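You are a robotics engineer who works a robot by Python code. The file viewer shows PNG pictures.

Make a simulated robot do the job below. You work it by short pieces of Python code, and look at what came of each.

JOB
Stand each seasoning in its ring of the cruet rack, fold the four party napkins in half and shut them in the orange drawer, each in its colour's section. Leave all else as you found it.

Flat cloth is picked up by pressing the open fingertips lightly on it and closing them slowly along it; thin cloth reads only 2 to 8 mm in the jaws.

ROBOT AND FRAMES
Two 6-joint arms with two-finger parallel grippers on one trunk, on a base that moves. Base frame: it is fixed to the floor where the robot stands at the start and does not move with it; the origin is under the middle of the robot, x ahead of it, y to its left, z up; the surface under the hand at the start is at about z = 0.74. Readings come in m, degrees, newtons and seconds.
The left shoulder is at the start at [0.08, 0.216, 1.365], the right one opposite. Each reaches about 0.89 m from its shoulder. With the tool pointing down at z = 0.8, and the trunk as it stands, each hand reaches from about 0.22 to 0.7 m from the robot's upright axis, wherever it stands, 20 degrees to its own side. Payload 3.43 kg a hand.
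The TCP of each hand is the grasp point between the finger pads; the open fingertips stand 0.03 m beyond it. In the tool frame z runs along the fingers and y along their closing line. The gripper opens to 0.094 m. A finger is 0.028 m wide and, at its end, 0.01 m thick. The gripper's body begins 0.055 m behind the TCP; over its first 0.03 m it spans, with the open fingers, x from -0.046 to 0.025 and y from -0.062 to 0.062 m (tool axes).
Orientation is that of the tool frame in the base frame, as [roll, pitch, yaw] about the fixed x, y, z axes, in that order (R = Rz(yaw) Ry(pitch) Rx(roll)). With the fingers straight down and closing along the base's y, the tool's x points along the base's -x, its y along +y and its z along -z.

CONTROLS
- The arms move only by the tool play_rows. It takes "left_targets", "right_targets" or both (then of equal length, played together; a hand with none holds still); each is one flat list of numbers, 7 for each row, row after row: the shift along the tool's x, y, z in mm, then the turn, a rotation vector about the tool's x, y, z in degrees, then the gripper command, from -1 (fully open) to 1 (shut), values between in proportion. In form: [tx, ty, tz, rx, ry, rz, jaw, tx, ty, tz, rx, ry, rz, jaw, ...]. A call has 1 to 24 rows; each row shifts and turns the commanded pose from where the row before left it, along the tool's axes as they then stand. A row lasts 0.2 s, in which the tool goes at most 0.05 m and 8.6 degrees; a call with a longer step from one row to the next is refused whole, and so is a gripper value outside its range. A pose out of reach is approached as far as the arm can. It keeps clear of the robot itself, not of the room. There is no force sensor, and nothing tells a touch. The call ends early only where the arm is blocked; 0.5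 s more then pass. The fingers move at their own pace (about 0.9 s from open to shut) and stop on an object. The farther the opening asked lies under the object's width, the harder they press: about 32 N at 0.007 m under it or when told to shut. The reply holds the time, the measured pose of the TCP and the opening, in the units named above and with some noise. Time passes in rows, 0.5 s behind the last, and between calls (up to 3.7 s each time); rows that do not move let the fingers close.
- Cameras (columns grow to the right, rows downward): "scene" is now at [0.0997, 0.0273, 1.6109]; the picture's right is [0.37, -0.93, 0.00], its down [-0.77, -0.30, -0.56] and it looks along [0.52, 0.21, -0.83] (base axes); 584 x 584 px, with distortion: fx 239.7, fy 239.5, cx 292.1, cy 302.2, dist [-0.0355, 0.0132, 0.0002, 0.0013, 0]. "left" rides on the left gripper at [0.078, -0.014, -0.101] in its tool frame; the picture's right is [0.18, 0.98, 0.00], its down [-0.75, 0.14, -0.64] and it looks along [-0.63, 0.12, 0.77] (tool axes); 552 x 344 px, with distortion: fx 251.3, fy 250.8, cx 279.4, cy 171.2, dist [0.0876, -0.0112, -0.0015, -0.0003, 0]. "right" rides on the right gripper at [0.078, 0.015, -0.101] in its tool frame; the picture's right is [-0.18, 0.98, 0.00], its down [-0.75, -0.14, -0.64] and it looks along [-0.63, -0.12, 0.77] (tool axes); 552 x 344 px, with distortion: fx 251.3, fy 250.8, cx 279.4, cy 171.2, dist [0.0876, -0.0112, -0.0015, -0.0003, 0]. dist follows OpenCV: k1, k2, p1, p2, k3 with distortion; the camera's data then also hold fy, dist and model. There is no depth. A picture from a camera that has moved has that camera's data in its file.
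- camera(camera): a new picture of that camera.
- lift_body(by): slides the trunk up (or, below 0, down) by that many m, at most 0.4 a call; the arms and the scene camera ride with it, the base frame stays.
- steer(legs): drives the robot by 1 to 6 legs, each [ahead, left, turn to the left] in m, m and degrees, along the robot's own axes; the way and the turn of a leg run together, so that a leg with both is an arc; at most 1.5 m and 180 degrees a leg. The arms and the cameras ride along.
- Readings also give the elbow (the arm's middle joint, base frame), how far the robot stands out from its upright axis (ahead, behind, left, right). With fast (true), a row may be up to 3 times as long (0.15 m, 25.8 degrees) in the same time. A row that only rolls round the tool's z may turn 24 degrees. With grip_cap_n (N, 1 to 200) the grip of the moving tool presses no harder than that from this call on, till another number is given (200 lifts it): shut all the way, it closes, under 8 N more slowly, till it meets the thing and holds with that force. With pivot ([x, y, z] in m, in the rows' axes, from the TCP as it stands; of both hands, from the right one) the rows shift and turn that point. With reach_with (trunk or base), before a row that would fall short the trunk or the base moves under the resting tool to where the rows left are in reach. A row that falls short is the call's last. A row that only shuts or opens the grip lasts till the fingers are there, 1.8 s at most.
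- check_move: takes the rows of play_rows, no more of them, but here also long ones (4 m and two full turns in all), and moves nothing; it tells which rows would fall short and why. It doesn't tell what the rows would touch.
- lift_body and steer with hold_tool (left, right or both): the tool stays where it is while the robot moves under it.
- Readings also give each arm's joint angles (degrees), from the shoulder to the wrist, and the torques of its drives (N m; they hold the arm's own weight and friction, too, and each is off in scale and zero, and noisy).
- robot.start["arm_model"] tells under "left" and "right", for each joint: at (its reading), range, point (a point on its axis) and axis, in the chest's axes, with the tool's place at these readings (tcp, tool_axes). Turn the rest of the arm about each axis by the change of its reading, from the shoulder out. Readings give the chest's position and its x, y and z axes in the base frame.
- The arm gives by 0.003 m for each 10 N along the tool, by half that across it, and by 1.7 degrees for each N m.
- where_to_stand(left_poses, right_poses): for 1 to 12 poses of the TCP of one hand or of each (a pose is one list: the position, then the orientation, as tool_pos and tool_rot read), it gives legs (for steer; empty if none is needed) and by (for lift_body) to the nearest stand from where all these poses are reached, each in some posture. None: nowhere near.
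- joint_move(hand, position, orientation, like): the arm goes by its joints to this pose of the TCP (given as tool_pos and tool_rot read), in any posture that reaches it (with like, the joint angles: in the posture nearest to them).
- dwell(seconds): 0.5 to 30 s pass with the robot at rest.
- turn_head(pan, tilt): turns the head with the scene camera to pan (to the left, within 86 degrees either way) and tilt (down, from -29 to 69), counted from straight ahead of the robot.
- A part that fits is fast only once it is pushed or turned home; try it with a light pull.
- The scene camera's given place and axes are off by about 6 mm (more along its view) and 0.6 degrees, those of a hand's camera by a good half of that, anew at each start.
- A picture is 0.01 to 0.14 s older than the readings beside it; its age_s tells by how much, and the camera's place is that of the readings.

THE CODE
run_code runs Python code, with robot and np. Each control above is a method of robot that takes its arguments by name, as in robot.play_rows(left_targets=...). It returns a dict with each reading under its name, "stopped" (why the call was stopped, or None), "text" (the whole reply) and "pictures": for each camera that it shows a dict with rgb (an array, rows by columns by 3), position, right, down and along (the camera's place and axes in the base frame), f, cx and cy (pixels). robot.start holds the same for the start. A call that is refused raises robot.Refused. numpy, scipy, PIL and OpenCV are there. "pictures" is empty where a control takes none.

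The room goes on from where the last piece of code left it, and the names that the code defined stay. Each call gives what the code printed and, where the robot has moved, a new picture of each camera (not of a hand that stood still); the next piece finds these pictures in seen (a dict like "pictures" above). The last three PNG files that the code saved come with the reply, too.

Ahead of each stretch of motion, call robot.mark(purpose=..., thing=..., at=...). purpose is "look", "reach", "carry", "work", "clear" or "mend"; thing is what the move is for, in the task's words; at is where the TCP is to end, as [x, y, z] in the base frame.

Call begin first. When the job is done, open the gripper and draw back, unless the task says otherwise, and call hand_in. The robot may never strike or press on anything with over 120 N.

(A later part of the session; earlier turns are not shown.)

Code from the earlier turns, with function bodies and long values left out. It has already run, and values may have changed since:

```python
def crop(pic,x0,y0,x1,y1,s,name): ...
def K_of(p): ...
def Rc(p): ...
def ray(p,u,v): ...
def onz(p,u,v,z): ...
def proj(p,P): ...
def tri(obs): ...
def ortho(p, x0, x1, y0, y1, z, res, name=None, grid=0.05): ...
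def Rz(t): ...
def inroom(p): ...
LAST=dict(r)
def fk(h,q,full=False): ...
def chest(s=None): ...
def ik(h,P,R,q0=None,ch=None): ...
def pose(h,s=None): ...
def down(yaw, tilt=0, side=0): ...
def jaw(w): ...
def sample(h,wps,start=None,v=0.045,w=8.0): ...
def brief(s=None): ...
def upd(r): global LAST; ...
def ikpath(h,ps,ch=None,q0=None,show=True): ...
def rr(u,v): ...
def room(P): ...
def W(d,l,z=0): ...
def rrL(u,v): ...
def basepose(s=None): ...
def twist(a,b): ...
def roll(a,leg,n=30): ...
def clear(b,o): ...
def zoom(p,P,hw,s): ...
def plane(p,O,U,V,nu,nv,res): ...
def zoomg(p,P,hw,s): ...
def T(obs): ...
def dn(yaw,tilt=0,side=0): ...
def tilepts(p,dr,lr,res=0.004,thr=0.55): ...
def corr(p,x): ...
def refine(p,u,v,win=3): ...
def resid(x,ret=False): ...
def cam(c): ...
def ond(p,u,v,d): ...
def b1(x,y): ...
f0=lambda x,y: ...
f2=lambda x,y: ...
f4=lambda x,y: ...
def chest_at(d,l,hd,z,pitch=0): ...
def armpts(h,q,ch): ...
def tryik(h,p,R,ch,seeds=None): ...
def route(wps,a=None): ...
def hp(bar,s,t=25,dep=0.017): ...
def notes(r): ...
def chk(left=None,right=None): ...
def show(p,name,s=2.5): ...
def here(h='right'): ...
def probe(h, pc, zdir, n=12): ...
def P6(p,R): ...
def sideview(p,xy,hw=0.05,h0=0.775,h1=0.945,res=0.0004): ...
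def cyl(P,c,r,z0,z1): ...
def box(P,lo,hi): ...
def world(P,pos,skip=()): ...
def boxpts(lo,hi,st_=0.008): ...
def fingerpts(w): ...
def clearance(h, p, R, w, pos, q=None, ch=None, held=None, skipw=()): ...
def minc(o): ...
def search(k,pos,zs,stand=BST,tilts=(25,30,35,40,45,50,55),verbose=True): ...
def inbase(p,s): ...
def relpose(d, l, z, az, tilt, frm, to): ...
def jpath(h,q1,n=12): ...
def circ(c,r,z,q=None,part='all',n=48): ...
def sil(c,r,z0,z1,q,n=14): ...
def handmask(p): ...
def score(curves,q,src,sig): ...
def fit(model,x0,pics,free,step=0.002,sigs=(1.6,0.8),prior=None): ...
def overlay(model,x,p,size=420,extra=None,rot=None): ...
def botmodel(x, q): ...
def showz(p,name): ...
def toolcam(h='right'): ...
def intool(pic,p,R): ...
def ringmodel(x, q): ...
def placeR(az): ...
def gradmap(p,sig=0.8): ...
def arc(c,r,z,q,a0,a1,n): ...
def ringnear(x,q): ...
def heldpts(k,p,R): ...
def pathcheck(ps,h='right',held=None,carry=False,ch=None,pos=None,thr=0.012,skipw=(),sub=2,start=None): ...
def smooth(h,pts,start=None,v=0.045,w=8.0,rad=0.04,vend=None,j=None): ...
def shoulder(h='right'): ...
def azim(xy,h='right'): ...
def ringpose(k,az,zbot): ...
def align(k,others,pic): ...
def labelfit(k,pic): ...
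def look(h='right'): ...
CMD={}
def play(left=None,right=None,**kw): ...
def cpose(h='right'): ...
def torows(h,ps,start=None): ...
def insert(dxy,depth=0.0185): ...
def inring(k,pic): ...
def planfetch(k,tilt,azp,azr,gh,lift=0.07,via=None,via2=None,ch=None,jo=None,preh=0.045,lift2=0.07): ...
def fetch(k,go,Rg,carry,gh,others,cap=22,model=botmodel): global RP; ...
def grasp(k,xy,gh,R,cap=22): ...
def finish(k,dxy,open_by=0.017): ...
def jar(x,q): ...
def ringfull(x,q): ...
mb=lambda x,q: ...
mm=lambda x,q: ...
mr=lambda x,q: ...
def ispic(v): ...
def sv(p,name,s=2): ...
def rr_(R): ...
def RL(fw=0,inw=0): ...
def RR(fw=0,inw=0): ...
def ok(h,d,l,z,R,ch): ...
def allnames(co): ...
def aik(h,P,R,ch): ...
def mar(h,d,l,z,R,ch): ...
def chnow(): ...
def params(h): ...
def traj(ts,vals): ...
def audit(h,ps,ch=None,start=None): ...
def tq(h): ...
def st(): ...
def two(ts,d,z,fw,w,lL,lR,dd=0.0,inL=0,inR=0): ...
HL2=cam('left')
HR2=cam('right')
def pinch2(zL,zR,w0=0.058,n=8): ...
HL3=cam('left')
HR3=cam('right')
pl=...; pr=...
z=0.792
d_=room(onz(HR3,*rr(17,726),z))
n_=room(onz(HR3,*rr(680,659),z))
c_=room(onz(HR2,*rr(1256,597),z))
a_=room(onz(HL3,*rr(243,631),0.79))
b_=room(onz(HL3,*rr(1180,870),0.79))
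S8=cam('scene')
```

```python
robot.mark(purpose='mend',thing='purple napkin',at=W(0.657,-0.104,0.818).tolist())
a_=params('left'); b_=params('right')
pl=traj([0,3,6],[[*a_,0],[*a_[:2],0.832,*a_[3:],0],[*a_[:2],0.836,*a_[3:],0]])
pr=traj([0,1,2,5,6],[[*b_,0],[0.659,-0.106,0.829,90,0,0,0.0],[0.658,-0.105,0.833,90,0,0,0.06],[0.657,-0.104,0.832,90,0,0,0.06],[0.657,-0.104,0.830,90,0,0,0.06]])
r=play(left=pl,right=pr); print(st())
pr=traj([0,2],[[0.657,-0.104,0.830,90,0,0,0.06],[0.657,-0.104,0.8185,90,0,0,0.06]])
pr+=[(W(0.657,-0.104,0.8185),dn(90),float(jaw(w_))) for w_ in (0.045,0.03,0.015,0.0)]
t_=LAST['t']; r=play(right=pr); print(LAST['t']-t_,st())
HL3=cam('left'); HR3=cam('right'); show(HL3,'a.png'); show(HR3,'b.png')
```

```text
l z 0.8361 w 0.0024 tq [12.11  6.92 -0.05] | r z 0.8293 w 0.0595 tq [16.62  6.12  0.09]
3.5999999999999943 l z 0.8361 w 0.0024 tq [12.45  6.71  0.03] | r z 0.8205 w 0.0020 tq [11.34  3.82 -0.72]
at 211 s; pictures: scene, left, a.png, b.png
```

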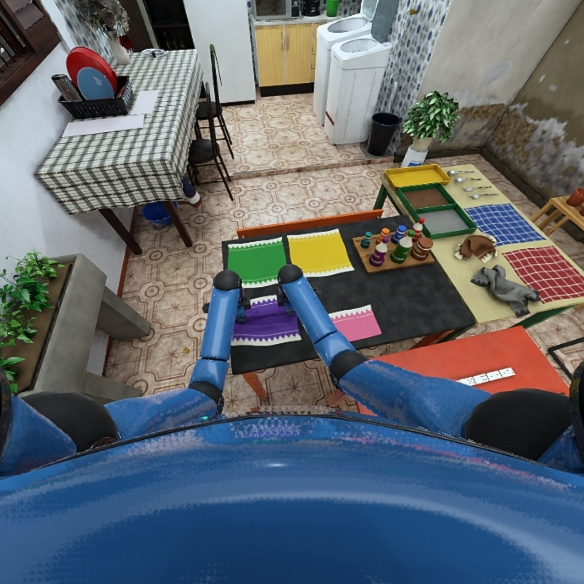

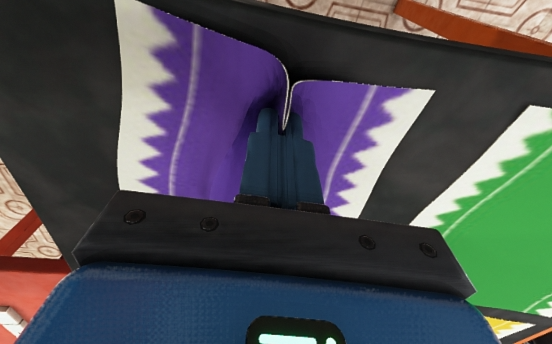

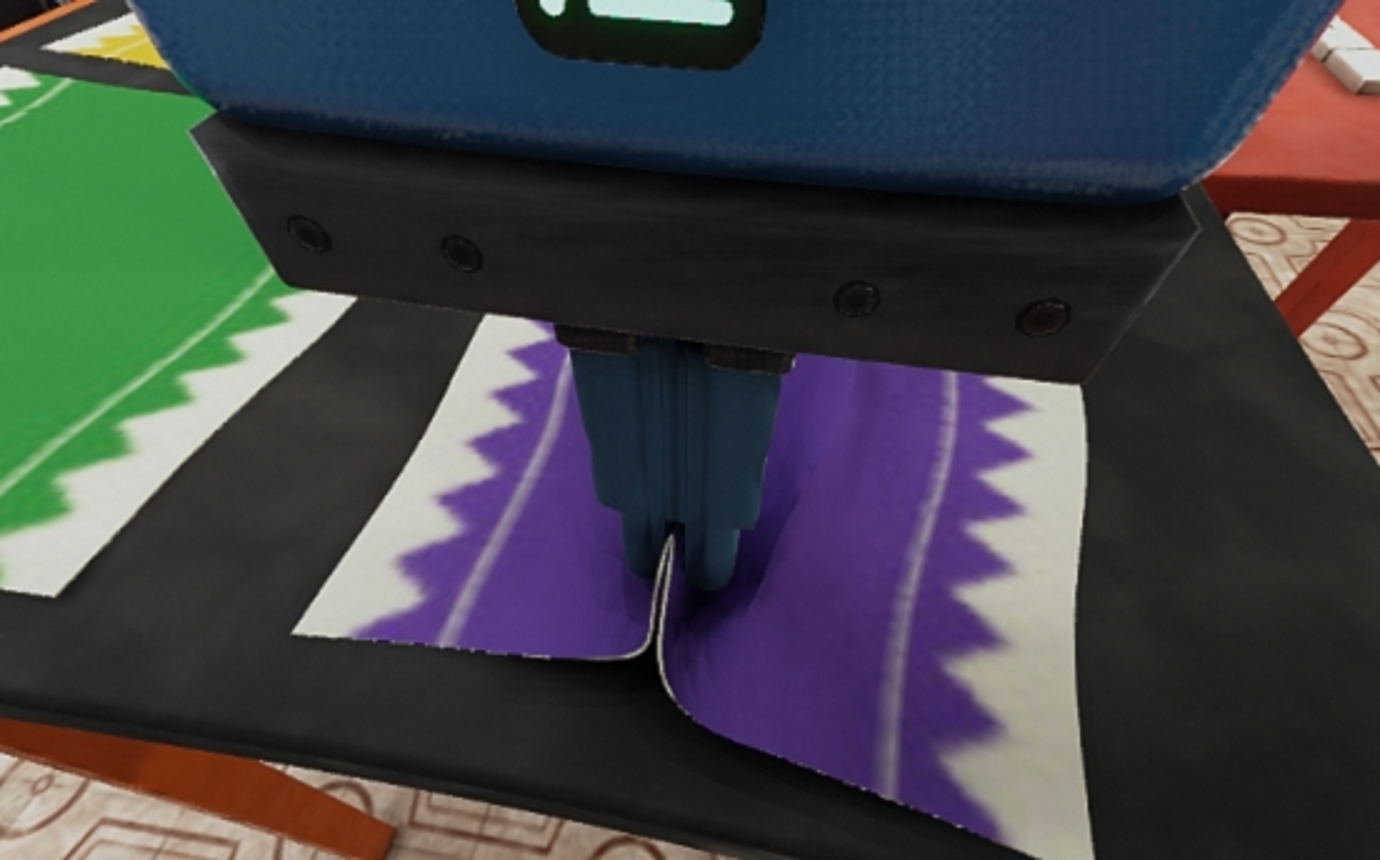

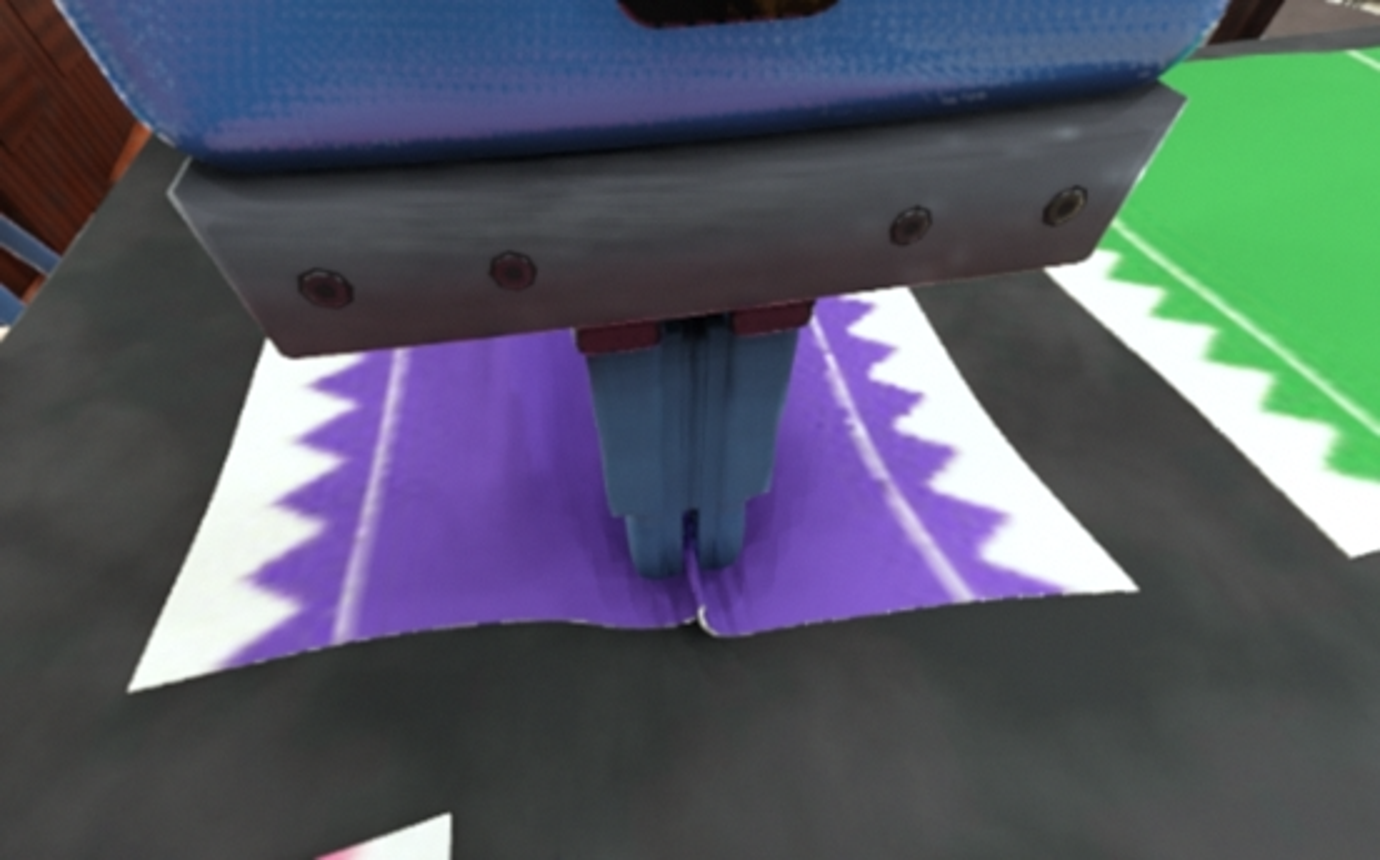

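```python
a_=params('left'); b_=params('right')
ts=[0,4,8,11,16,20]; fw=[0,5,14,14,11,8]
dR=[0.657,0.664,0.680,0.654,0.572,0.520]; zz=[0.819,0.875,0.932,0.907,0.848,0.832]
pl=traj(ts,[[dR[i]+[0.006,0.004,0.002,0,0,0][i],[0.08,0.08,0.081,0.082,0.082,0.082][i],[0.836,0.877,0.932,0.907,0.848,0.831][i],-90,0,fw[i],0] for i in range(6)])
pr=traj(ts,[[dR[i],[-0.104,-0.104,-0.105,-0.106,-0.106,-0.106][i],zz[i],90,0,-fw[i],0] for i in range(6)])
ql=audit('left',pl); qr=audit('right',pr)
c_=chk(left=pl,right=pr); print(c_ if isinstance(c_,str) else c_.get('text','')[:400] if c_ else c_)
```

```text
left 20 rows; step 0.023 m 3.0 deg; margin (1.1, 'q2', 19) end q [-15. -17.   0. 118.  -4. -94. -64.]
right 20 rows; step 0.023 m 3.0 deg; margin (7.9, 'q2', 19) end q [-33.  -4.   0. 106.  -3. -95. -69.]
every row is in reach
at 211 s; pictures: scene
```

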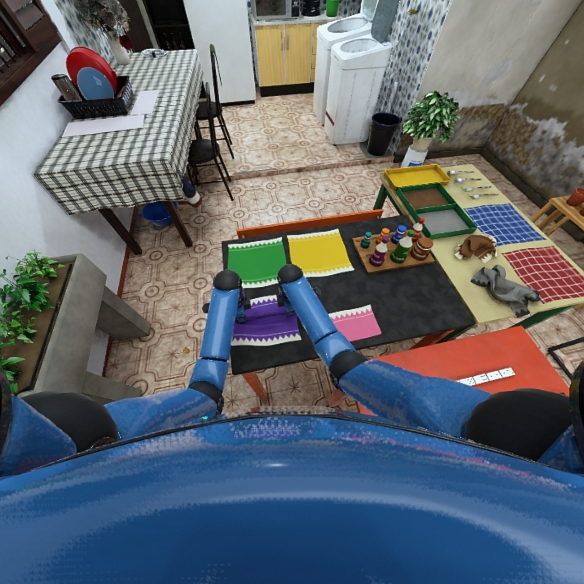

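```python
robot.mark(purpose='work',thing='purple napkin',at=W(0.52,-0.106,0.832).tolist())
r=play(left=pl,right=pr); print(st())
show(cam('left'),'a.png'); show(cam('right'),'b.png')
```

```text
l z 0.8325 w 0.0024 tq [4.21 7.22 0.06] | r z 0.8313 w 0.0020 tq [8.58 6.09 0.13]
at 216 s; pictures: scene, right, left, a.png, b.png
```

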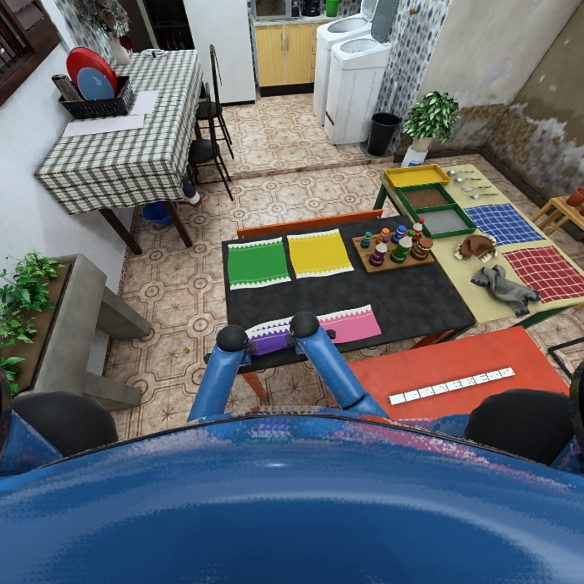

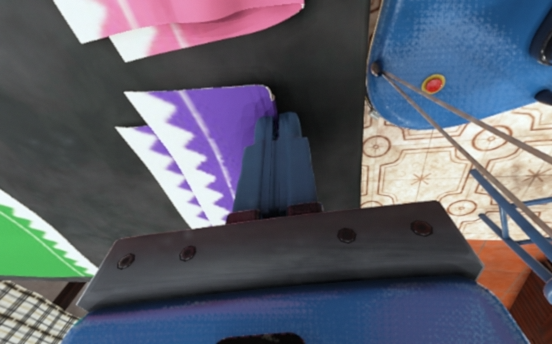

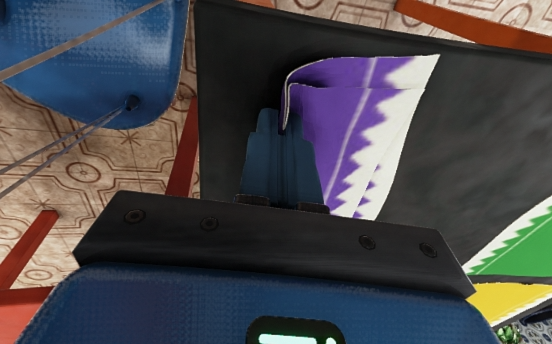

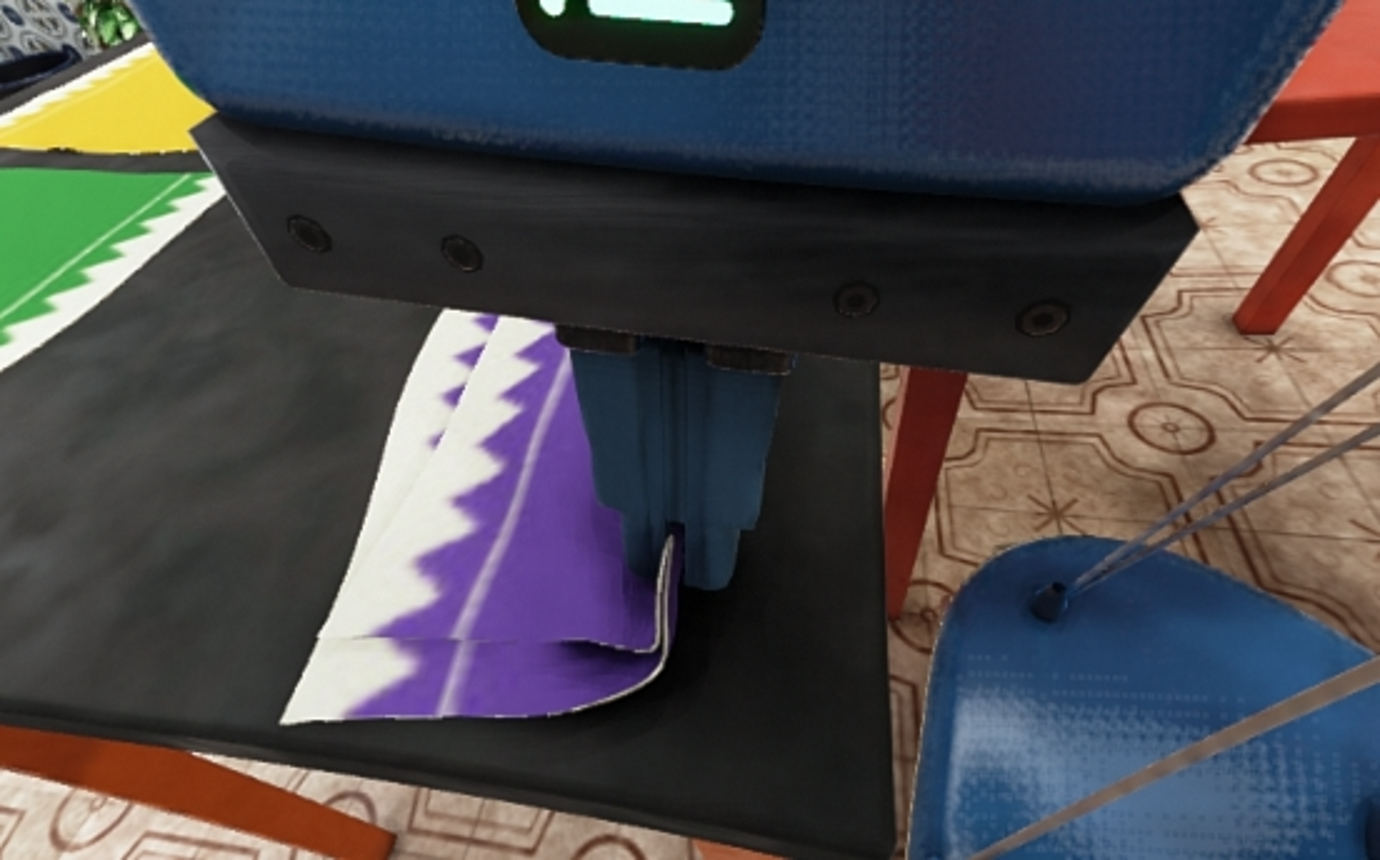

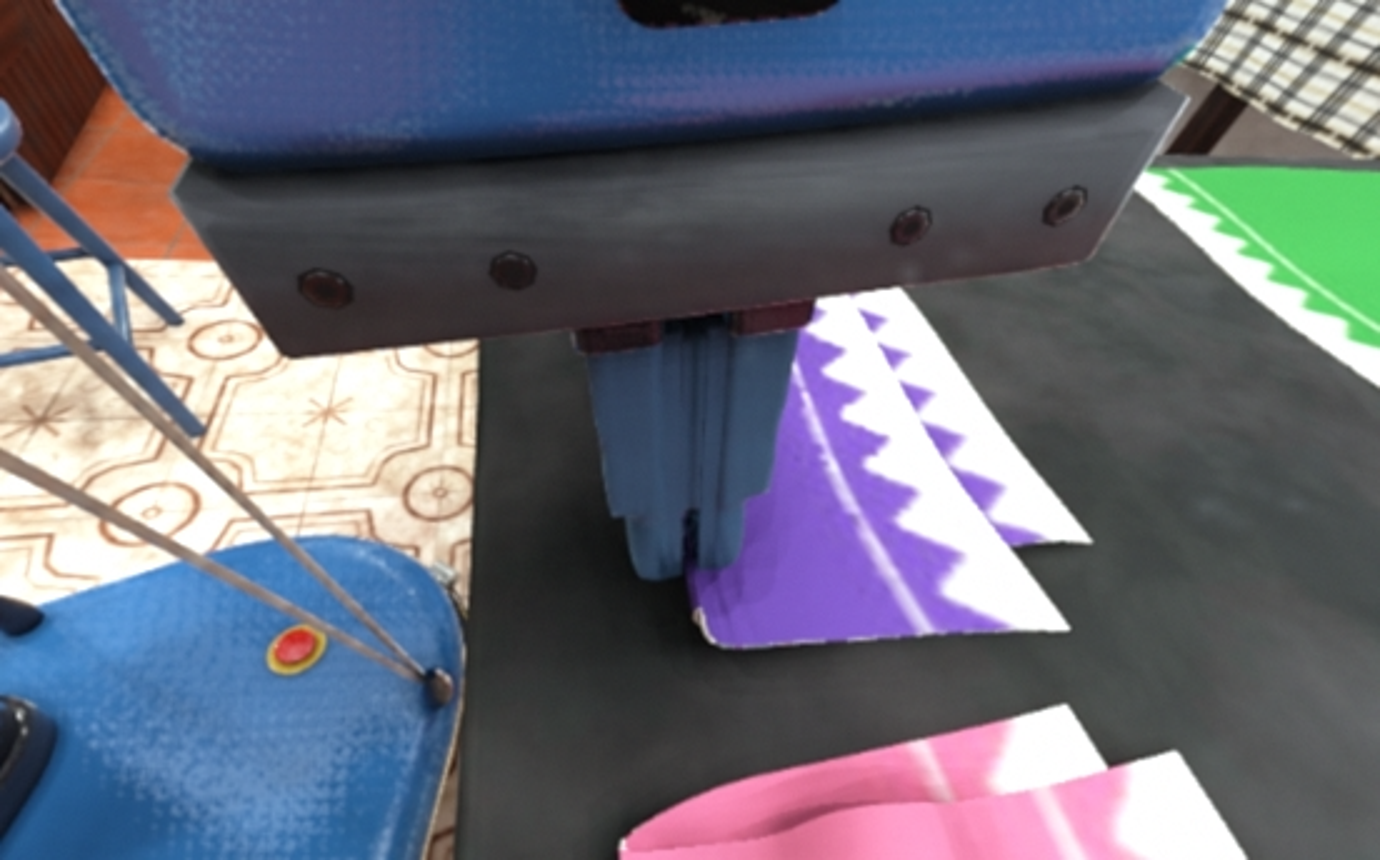

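```python
HL4=cam('left'); HR4=cam('right')
for nm,p_,pts in [('purple L top/bottom',HL4,[(318,637),(280,724)]),('purple R top/bottom',HR4,[(1071,631),(1093,543)]),('pink L top/bottom',HR4,[(1177,750),(1066,704)])]:
    q_=[room(onz(p_,*rr(*u_),z_)) for u_,z_ in zip(pts,(0.793,0.791))]
    print(nm,np.round(q_[0][:2],3),np.round(q_[1][:2],3),np.round(q_[0][:2]-q_[1][:2],3),round(np.linalg.norm(q_[0][:2]-q_[1][:2]),3))
S8=cam('scene'); ortho(inroom(S8),0.45,0.75,-0.45,0.2,0.793,0.0005,'c.png',0.05);
```

```text
purple L top/bottom [0.608 0.112] [0.606 0.13 ] [ 0.002 -0.019] 0.019
purple R top/bottom [ 0.617 -0.14 ] [ 0.642 -0.116] [-0.025 -0.024] 0.035
pink L top/bottom [ 0.624 -0.167] [ 0.606 -0.155] [ 0.018 -0.012] 0.021
at 216 s; pictures: c.png
```

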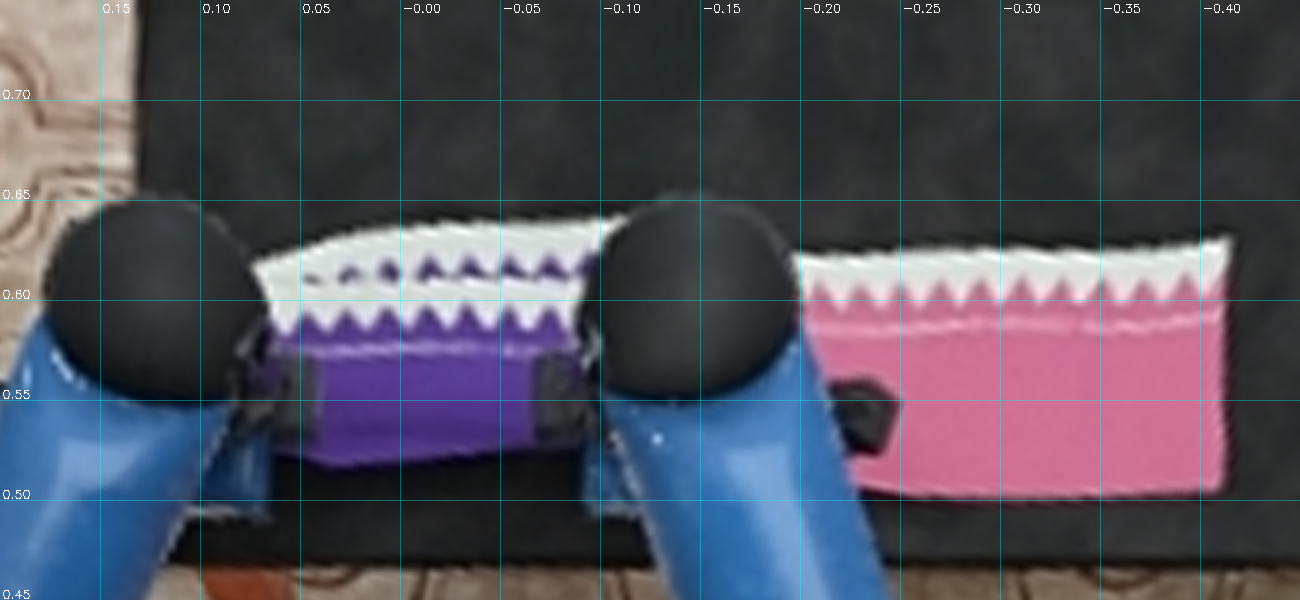

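```python
pl,pr=two([0,1,4,7],[0.520,0.520,0.504,0.505],[0.8315,0.8315,0.843,0.875],[8,8,2,0],[0,0.03,0.034,0.05],0.082,-0.106)
audit('left',pl); audit('right',pr)
robot.mark(purpose='clear',thing='purple napkin',at=W(0.505,-0.106,0.875).tolist())
r=play(left=pl,right=pr); print(st())
HL4=cam('left'); HR4=cam('right'); show(HL4,'a.png'); show(HR4,'b.png'); S8=cam('scene'); ortho(inroom(S8),0.45,0.75,-0.45,0.2,0.793,0.0005,'c.png',0.05);
```

```text
left 7 rows; step 0.013 m 2.7 deg; margin (1.1, 'q2', 0) end q [ -14.  -14.    0.  124.    0. -110.  -65.]
right 7 rows; step 0.013 m 2.7 deg; margin (4.2, 'q6', 6) end q [ -32.   -0.    0.  111.    0. -111.  -69.]
l z 0.8766 w 0.0502 tq [ 5.43  6.38 -0.05] | r z 0.8737 w 0.0498 tq [9.67 5.88 0.16]
at 218 s; pictures: scene, right, left, a.png, b.png, c.png
```

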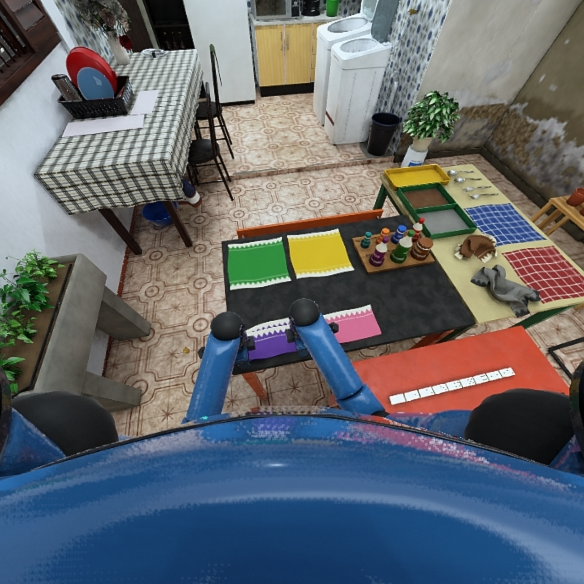

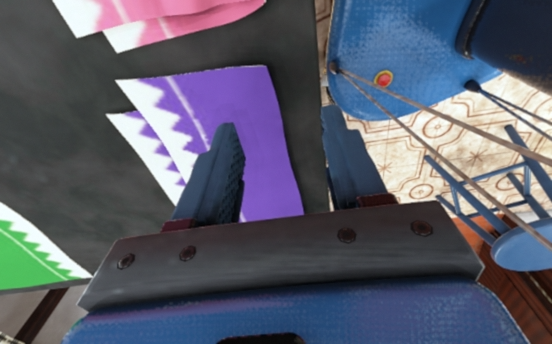

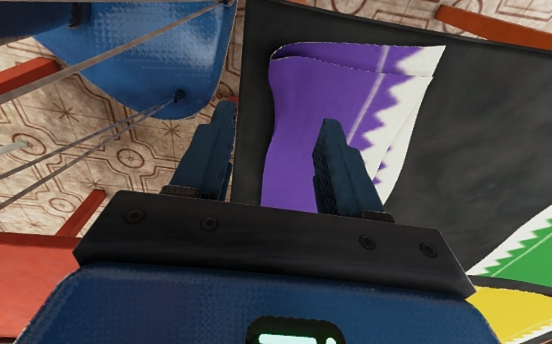

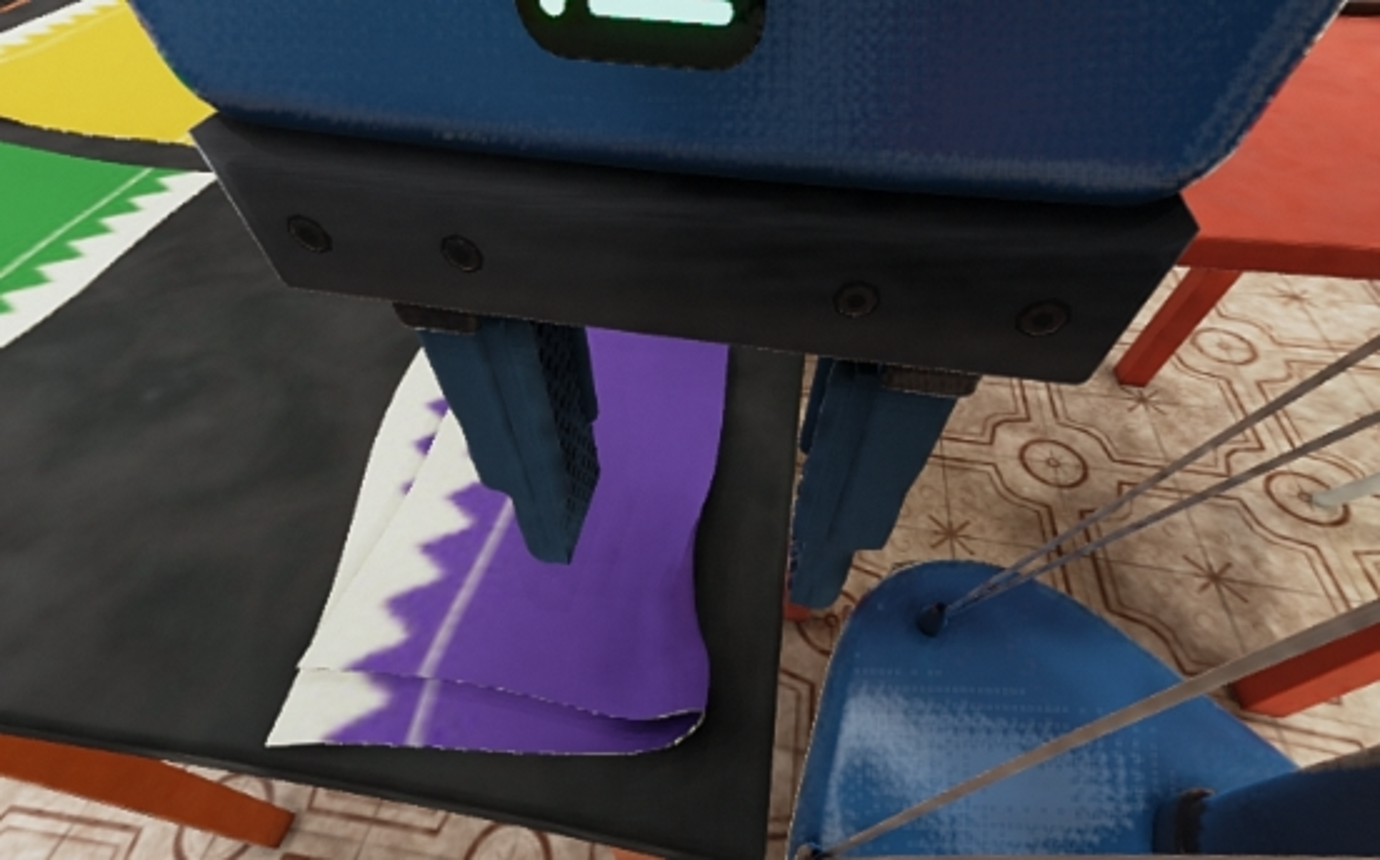

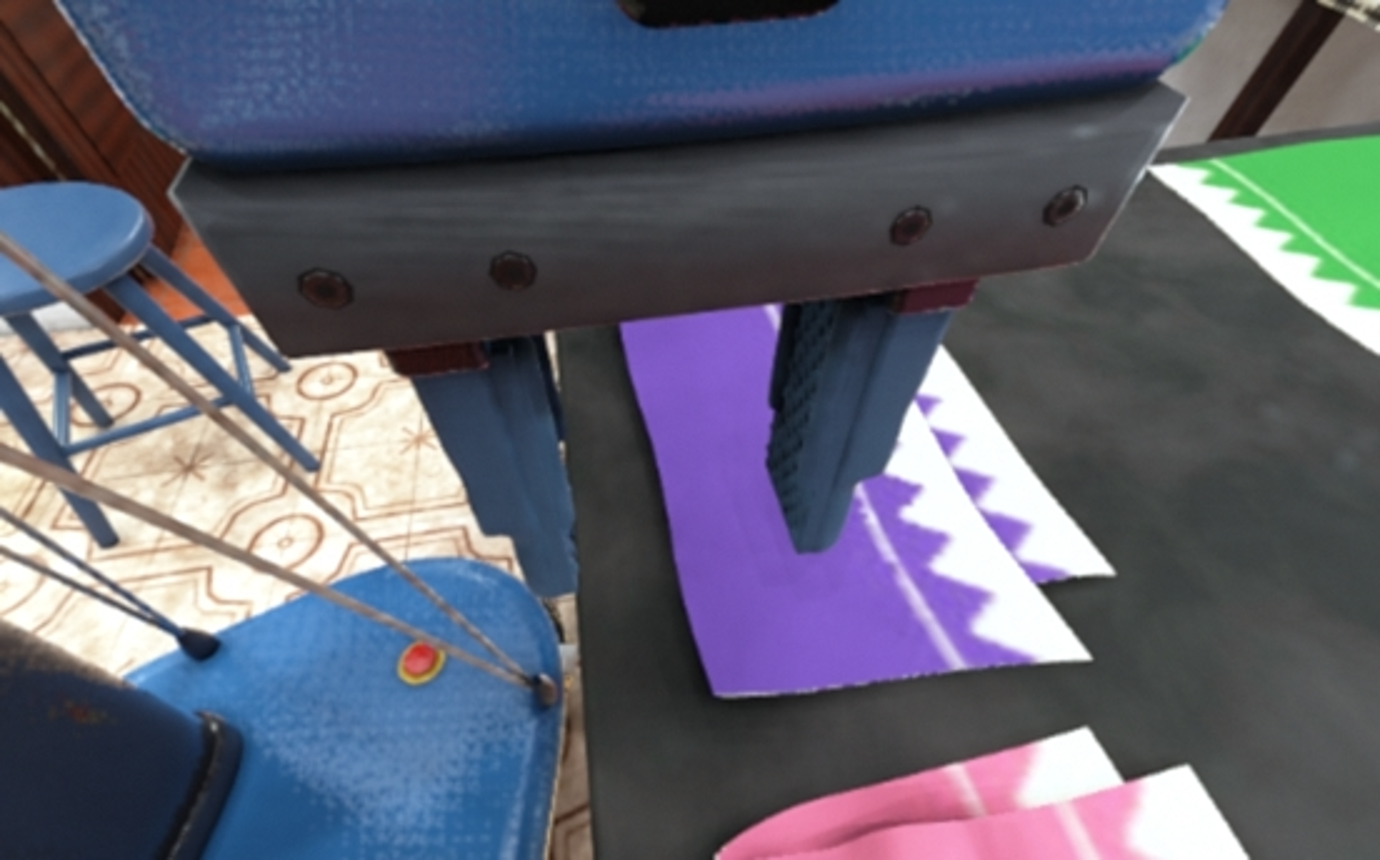

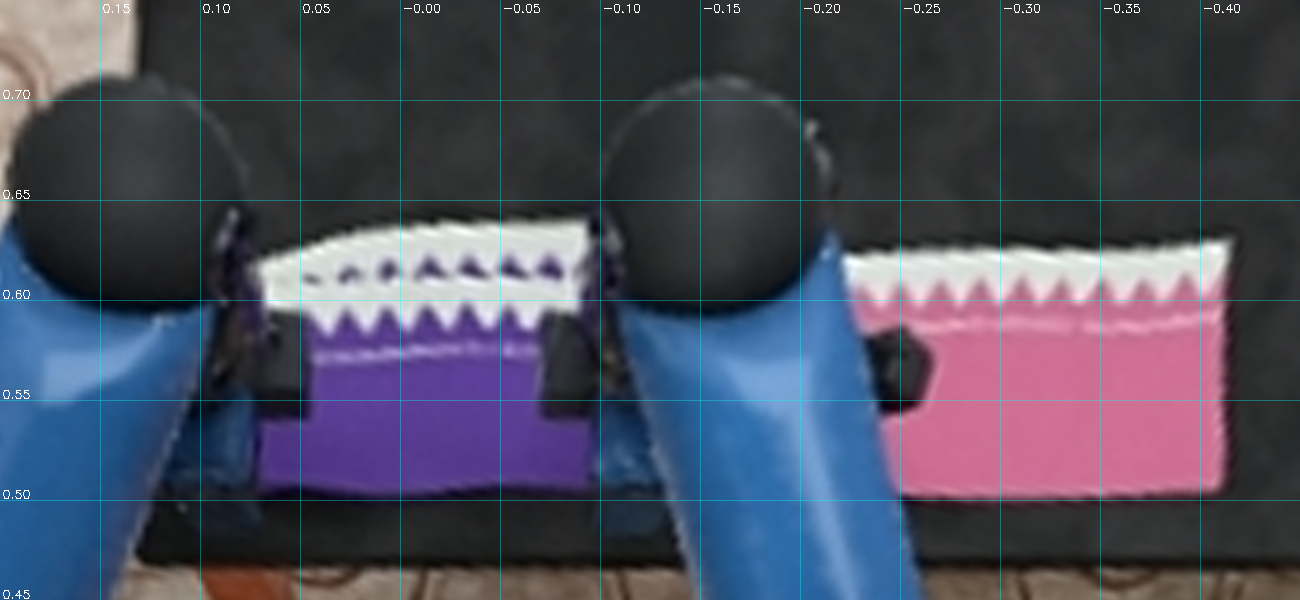

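```python
robot.mark(purpose='work',thing='purple napkin',at=W(0.617,-0.09,0.821).tolist())
ts=[0,4,6,7,11,12,14]
pl=traj(ts,[[0.505,0.082,0.875,-90,0,0,0.05],[0.585,0.080,0.84,-90,0,0,0.008],[0.588,0.080,0.8215,-90,0,0,0.008],[0.588,0.080,0.8205,-90,0,0,0.008],[0.590,0.098,0.8205,-90,0,0,0.008],[0.590,0.098,0.826,-90,0,0,0.008],[0.592,0.097,0.855,-90,0,0,0.008]])
pr=traj(ts,[[0.505,-0.106,0.875,90,0,0,0.05],[0.592,-0.108,0.84,90,0,0,0.008],[0.595,-0.108,0.8215,90,0,0,0.008],[0.595,-0.108,0.8208,90,0,0,0.008],[0.615,-0.090,0.8208,90,0,0,0.008],[0.615,-0.090,0.826,90,0,0,0.008],[0.617,-0.091,0.855,90,0,0,0.008]])
audit('left',pl); audit('right',pr)
r=play(left=pl,right=pr); print(st())
HL4=cam('left'); HR4=cam('right'); show(HL4,'a.png'); show(HR4,'b.png'); S8=cam('scene'); ortho(inroom(S8),0.45,0.75,-0.45,0.2,0.793,0.0005,'c.png',0.05);
```

```text
left 14 rows; step 0.031 m 0.0 deg; margin (5.6, 'q6', 0) end q [  -5.   -2.    0.  110.   -0. -107.  -73.]
right 14 rows; step 0.034 m 0.0 deg; margin (6.4, 'q6', 0) end q [ -29.   16.    0.   86.   -0. -103.  -72.]
l z 0.8552 w 0.0082 tq [ 8.22  6.76 -0.08] | r z 0.8551 w 0.0088 tq [ 1.487e+01  5.810e+00 -1.000e-02]
at 221 s; pictures: scene, right, left, a.png, b.png, c.png
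```

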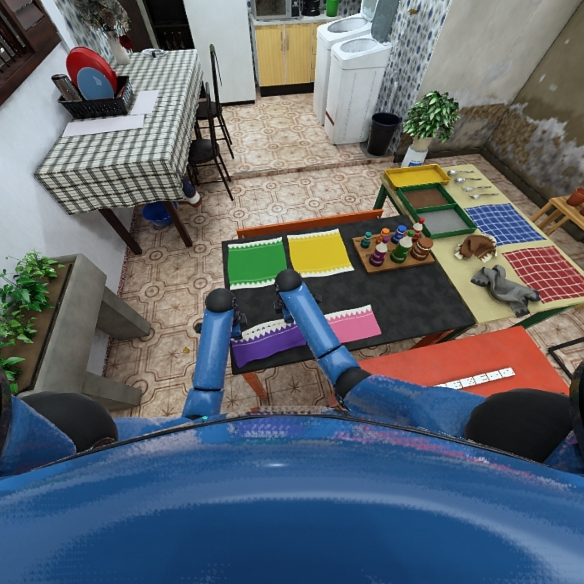

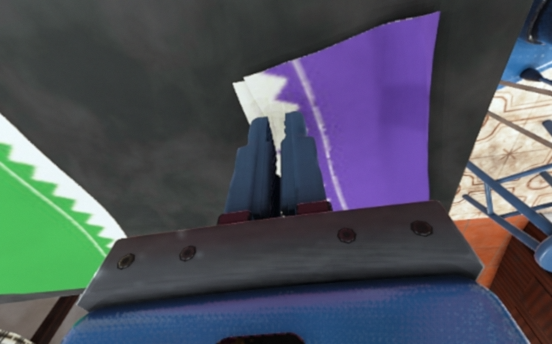

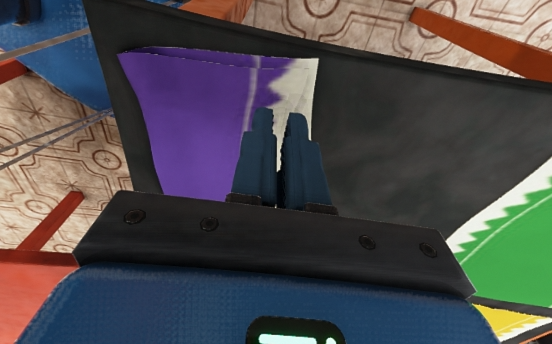

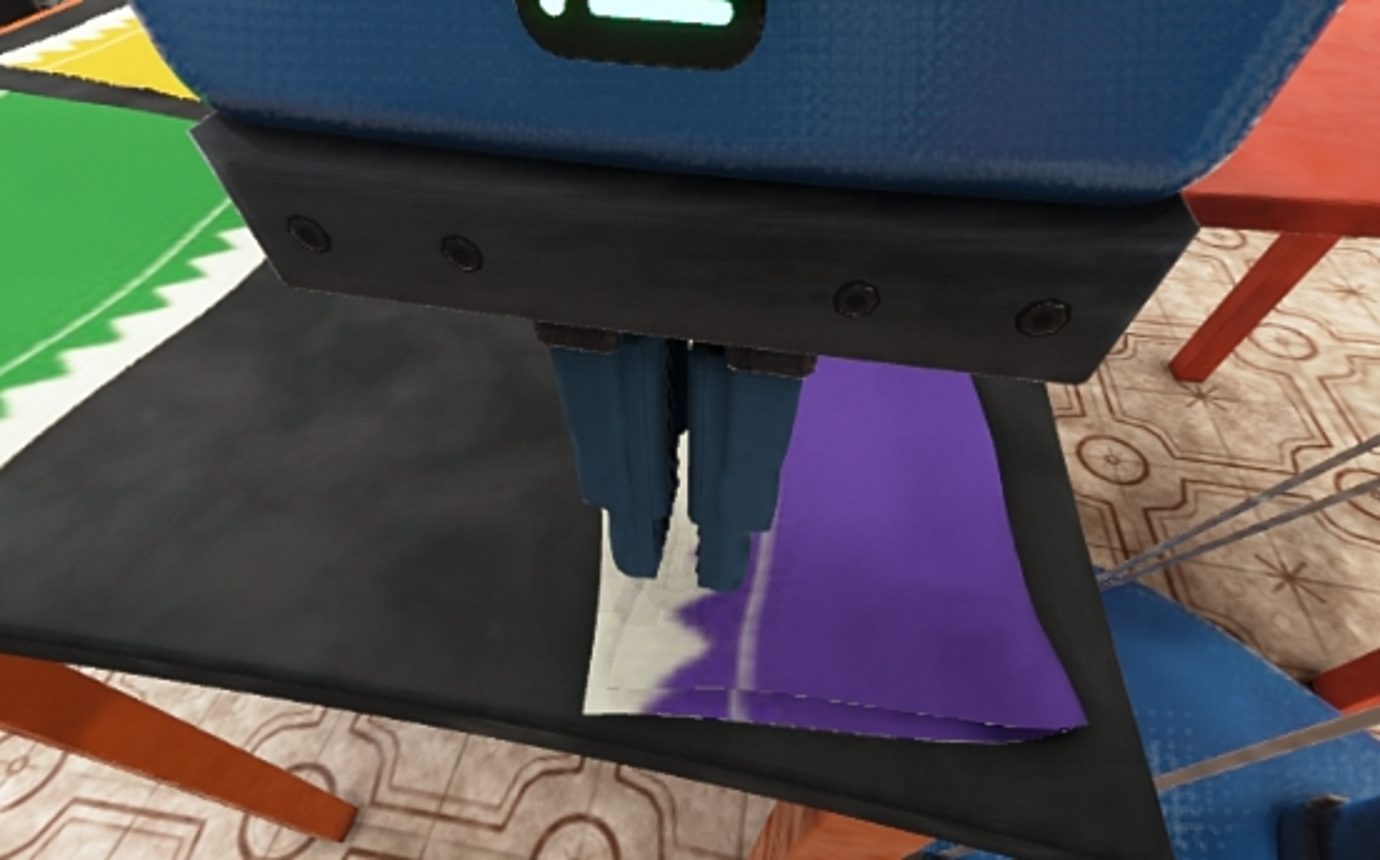

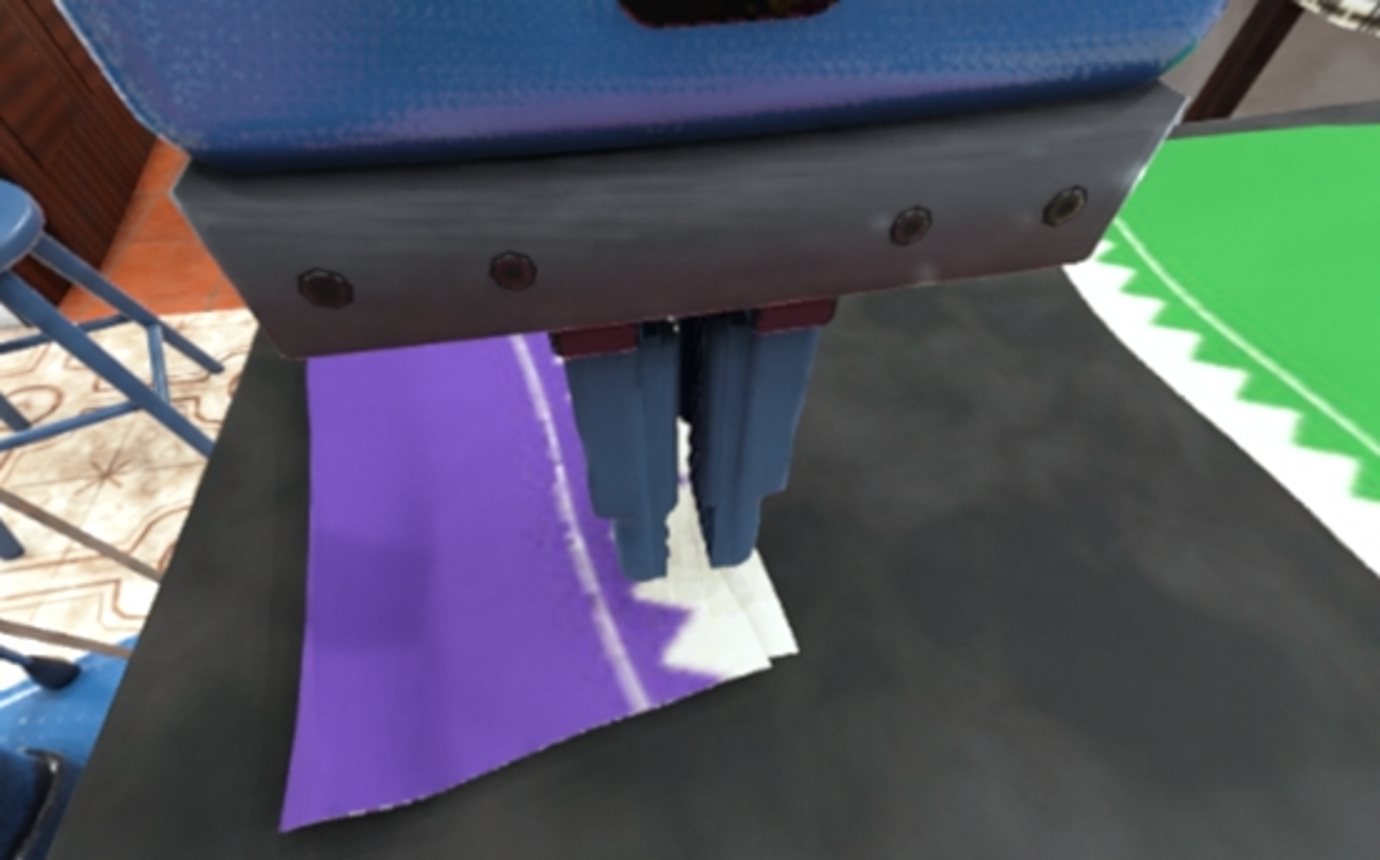

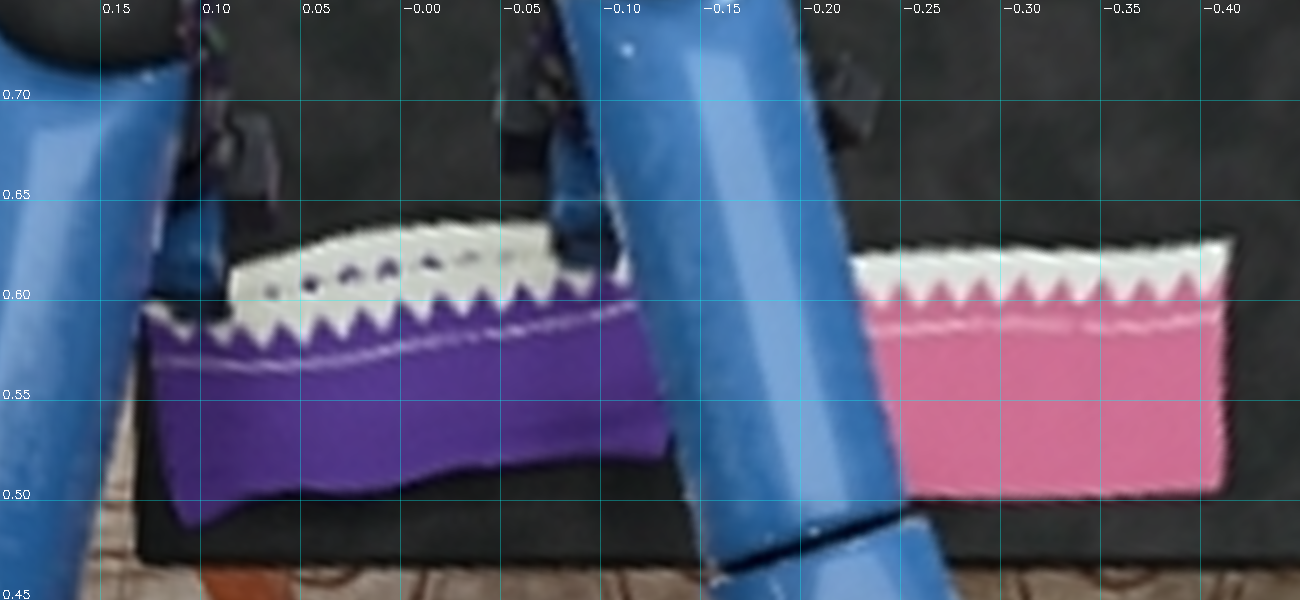

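```python
bp=basepose()
for zs in (1.27,1.245,1.22):
    ch=chest_at(bp[0],bp[1],bp[2],zs); print(zs)
    for nm,lL,lR,inL in (('green',0.075,-0.103,0),('yellow',-0.195,-0.375,12)):
        o=[]
        for d,z,fw in [(0.828,0.8205,24),(0.672,0.8205,24),(0.772,0.85,3),(0.772,0.819,0),(0.79,0.88,12),(0.835,0.932,27),(0.675,0.832,22)]:
            a_=mar('left',d,lL,z,RL(fw,inL),ch); b_=mar('right',d,lR,z,RR(fw,0),ch)
            o.append('%d(q%d)/%d(q%d)'%(a_[0],a_[1],b_[0],b_[1]))
        print('  ',nm,*o)
```

```text
1.27
   green 31(q6)/8(q4) 18(q2)/24(q2) 5(q6)/9(q4) 8(q6)/0(q4) 8(q6)/18(q4) 17(q6)/23(q4) 18(q6)/22(q6)
   yellow 2(q4)/6(q4) 32(q6)/25(q2) 5(q4)/7(q4) -5(q4)/-2(q4) 13(q4)/16(q4) 18(q4)/21(q4) 29(q6)/22(q6)
1.245
   green 27(q6)/12(q4) 18(q6)/22(q6) 1(q6)/12(q4) 4(q6)/4(q4) 4(q6)/15(q6) 13(q6)/24(q6) 14(q6)/18(q6)
   yellow 6(q4)/10(q4) 28(q6)/22(q6) 8(q4)/11(q4) 0(q4)/2(q4) 16(q4)/16(q6) 20(q4)/23(q4) 25(q6)/18(q6)
1.22
   green 23(q6)/16(q4) 13(q6)/18(q6) -2(q6)/9(q6) 0(q6)/7(q4) 1(q6)/12(q6) 10(q6)/21(q6) 9(q6)/14(q6)
   yellow 10(q4)/14(q4) 24(q6)/18(q6) 12(q4)/9(q6) 4(q4)/6(q4) 18(q4)/12(q6) 22(q4)/22(q6) 21(q6)/14(q6)
at 221 s; pictures: none, as the robot has not moved
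```

```python
robot.mark(purpose='reach',thing='green napkin',at=W(0.828,-0.103,0.821).tolist())
pl=traj([0,7],[[*params('left'),0.008],[0.795,0.075,0.858,-90,0,24,0.008]])
pr=traj([0,7],[[*params('right'),0.008],[0.795,-0.103,0.858,90,0,-24,0.008]])
audit('left',pl); audit('right',pr)
r=play(left=pl,right=pr); assert not r['bad']
r=robot.lift_body(by=-0.124,hold_tool='both'); upd(r); CMD.clear(); notes(r); brief()
print(np.round(params('left'),3),np.round(params('right'),3))
HL5=cam('left'); HR5=cam('right'); show(HL5,'a.png'); show(HR5,'b.png')
```

```text
left 7 rows; step 0.029 m 3.4 deg; margin (11.2, 'q6', 0) end q [ -3.  16.   0.  83.  -6. -77. -75.]
right 7 rows; step 0.025 m 3.4 deg; margin (10.1, 'q4', 6) end q [-25.  32.   0.  58.  -6. -67. -75.]
left [0.6426 0.4718 0.8596] [156.1, -0.1, 121.1] w 0.0082 q [-4.0, 21.2, 0.0, 99.6, -6.4, -97.6, -76.7]
right [0.7354 0.3225 0.8578] [-156.3, 0.1, -58.8] w 0.0088 q [-24.8, 34.4, 0.0, 77.3, -5.3, -88.4, -77.8]
t 225.6 base [0.127, 0.0735, 19.5] chest [0.1275, 0.0759, 1.2398] out [0.683, 0.38, 0.362, 0.377] stopped None
[ 7.9400e-01  7.2000e-02  8.6000e-01 -9.0044e+01 -1.0900e-01  2.3900e+01] [  0.796  -0.104   0.858  90.056   0.109 -23.7  ]
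at 226 s; pictures: scene, right, left, a.png, b.png
```

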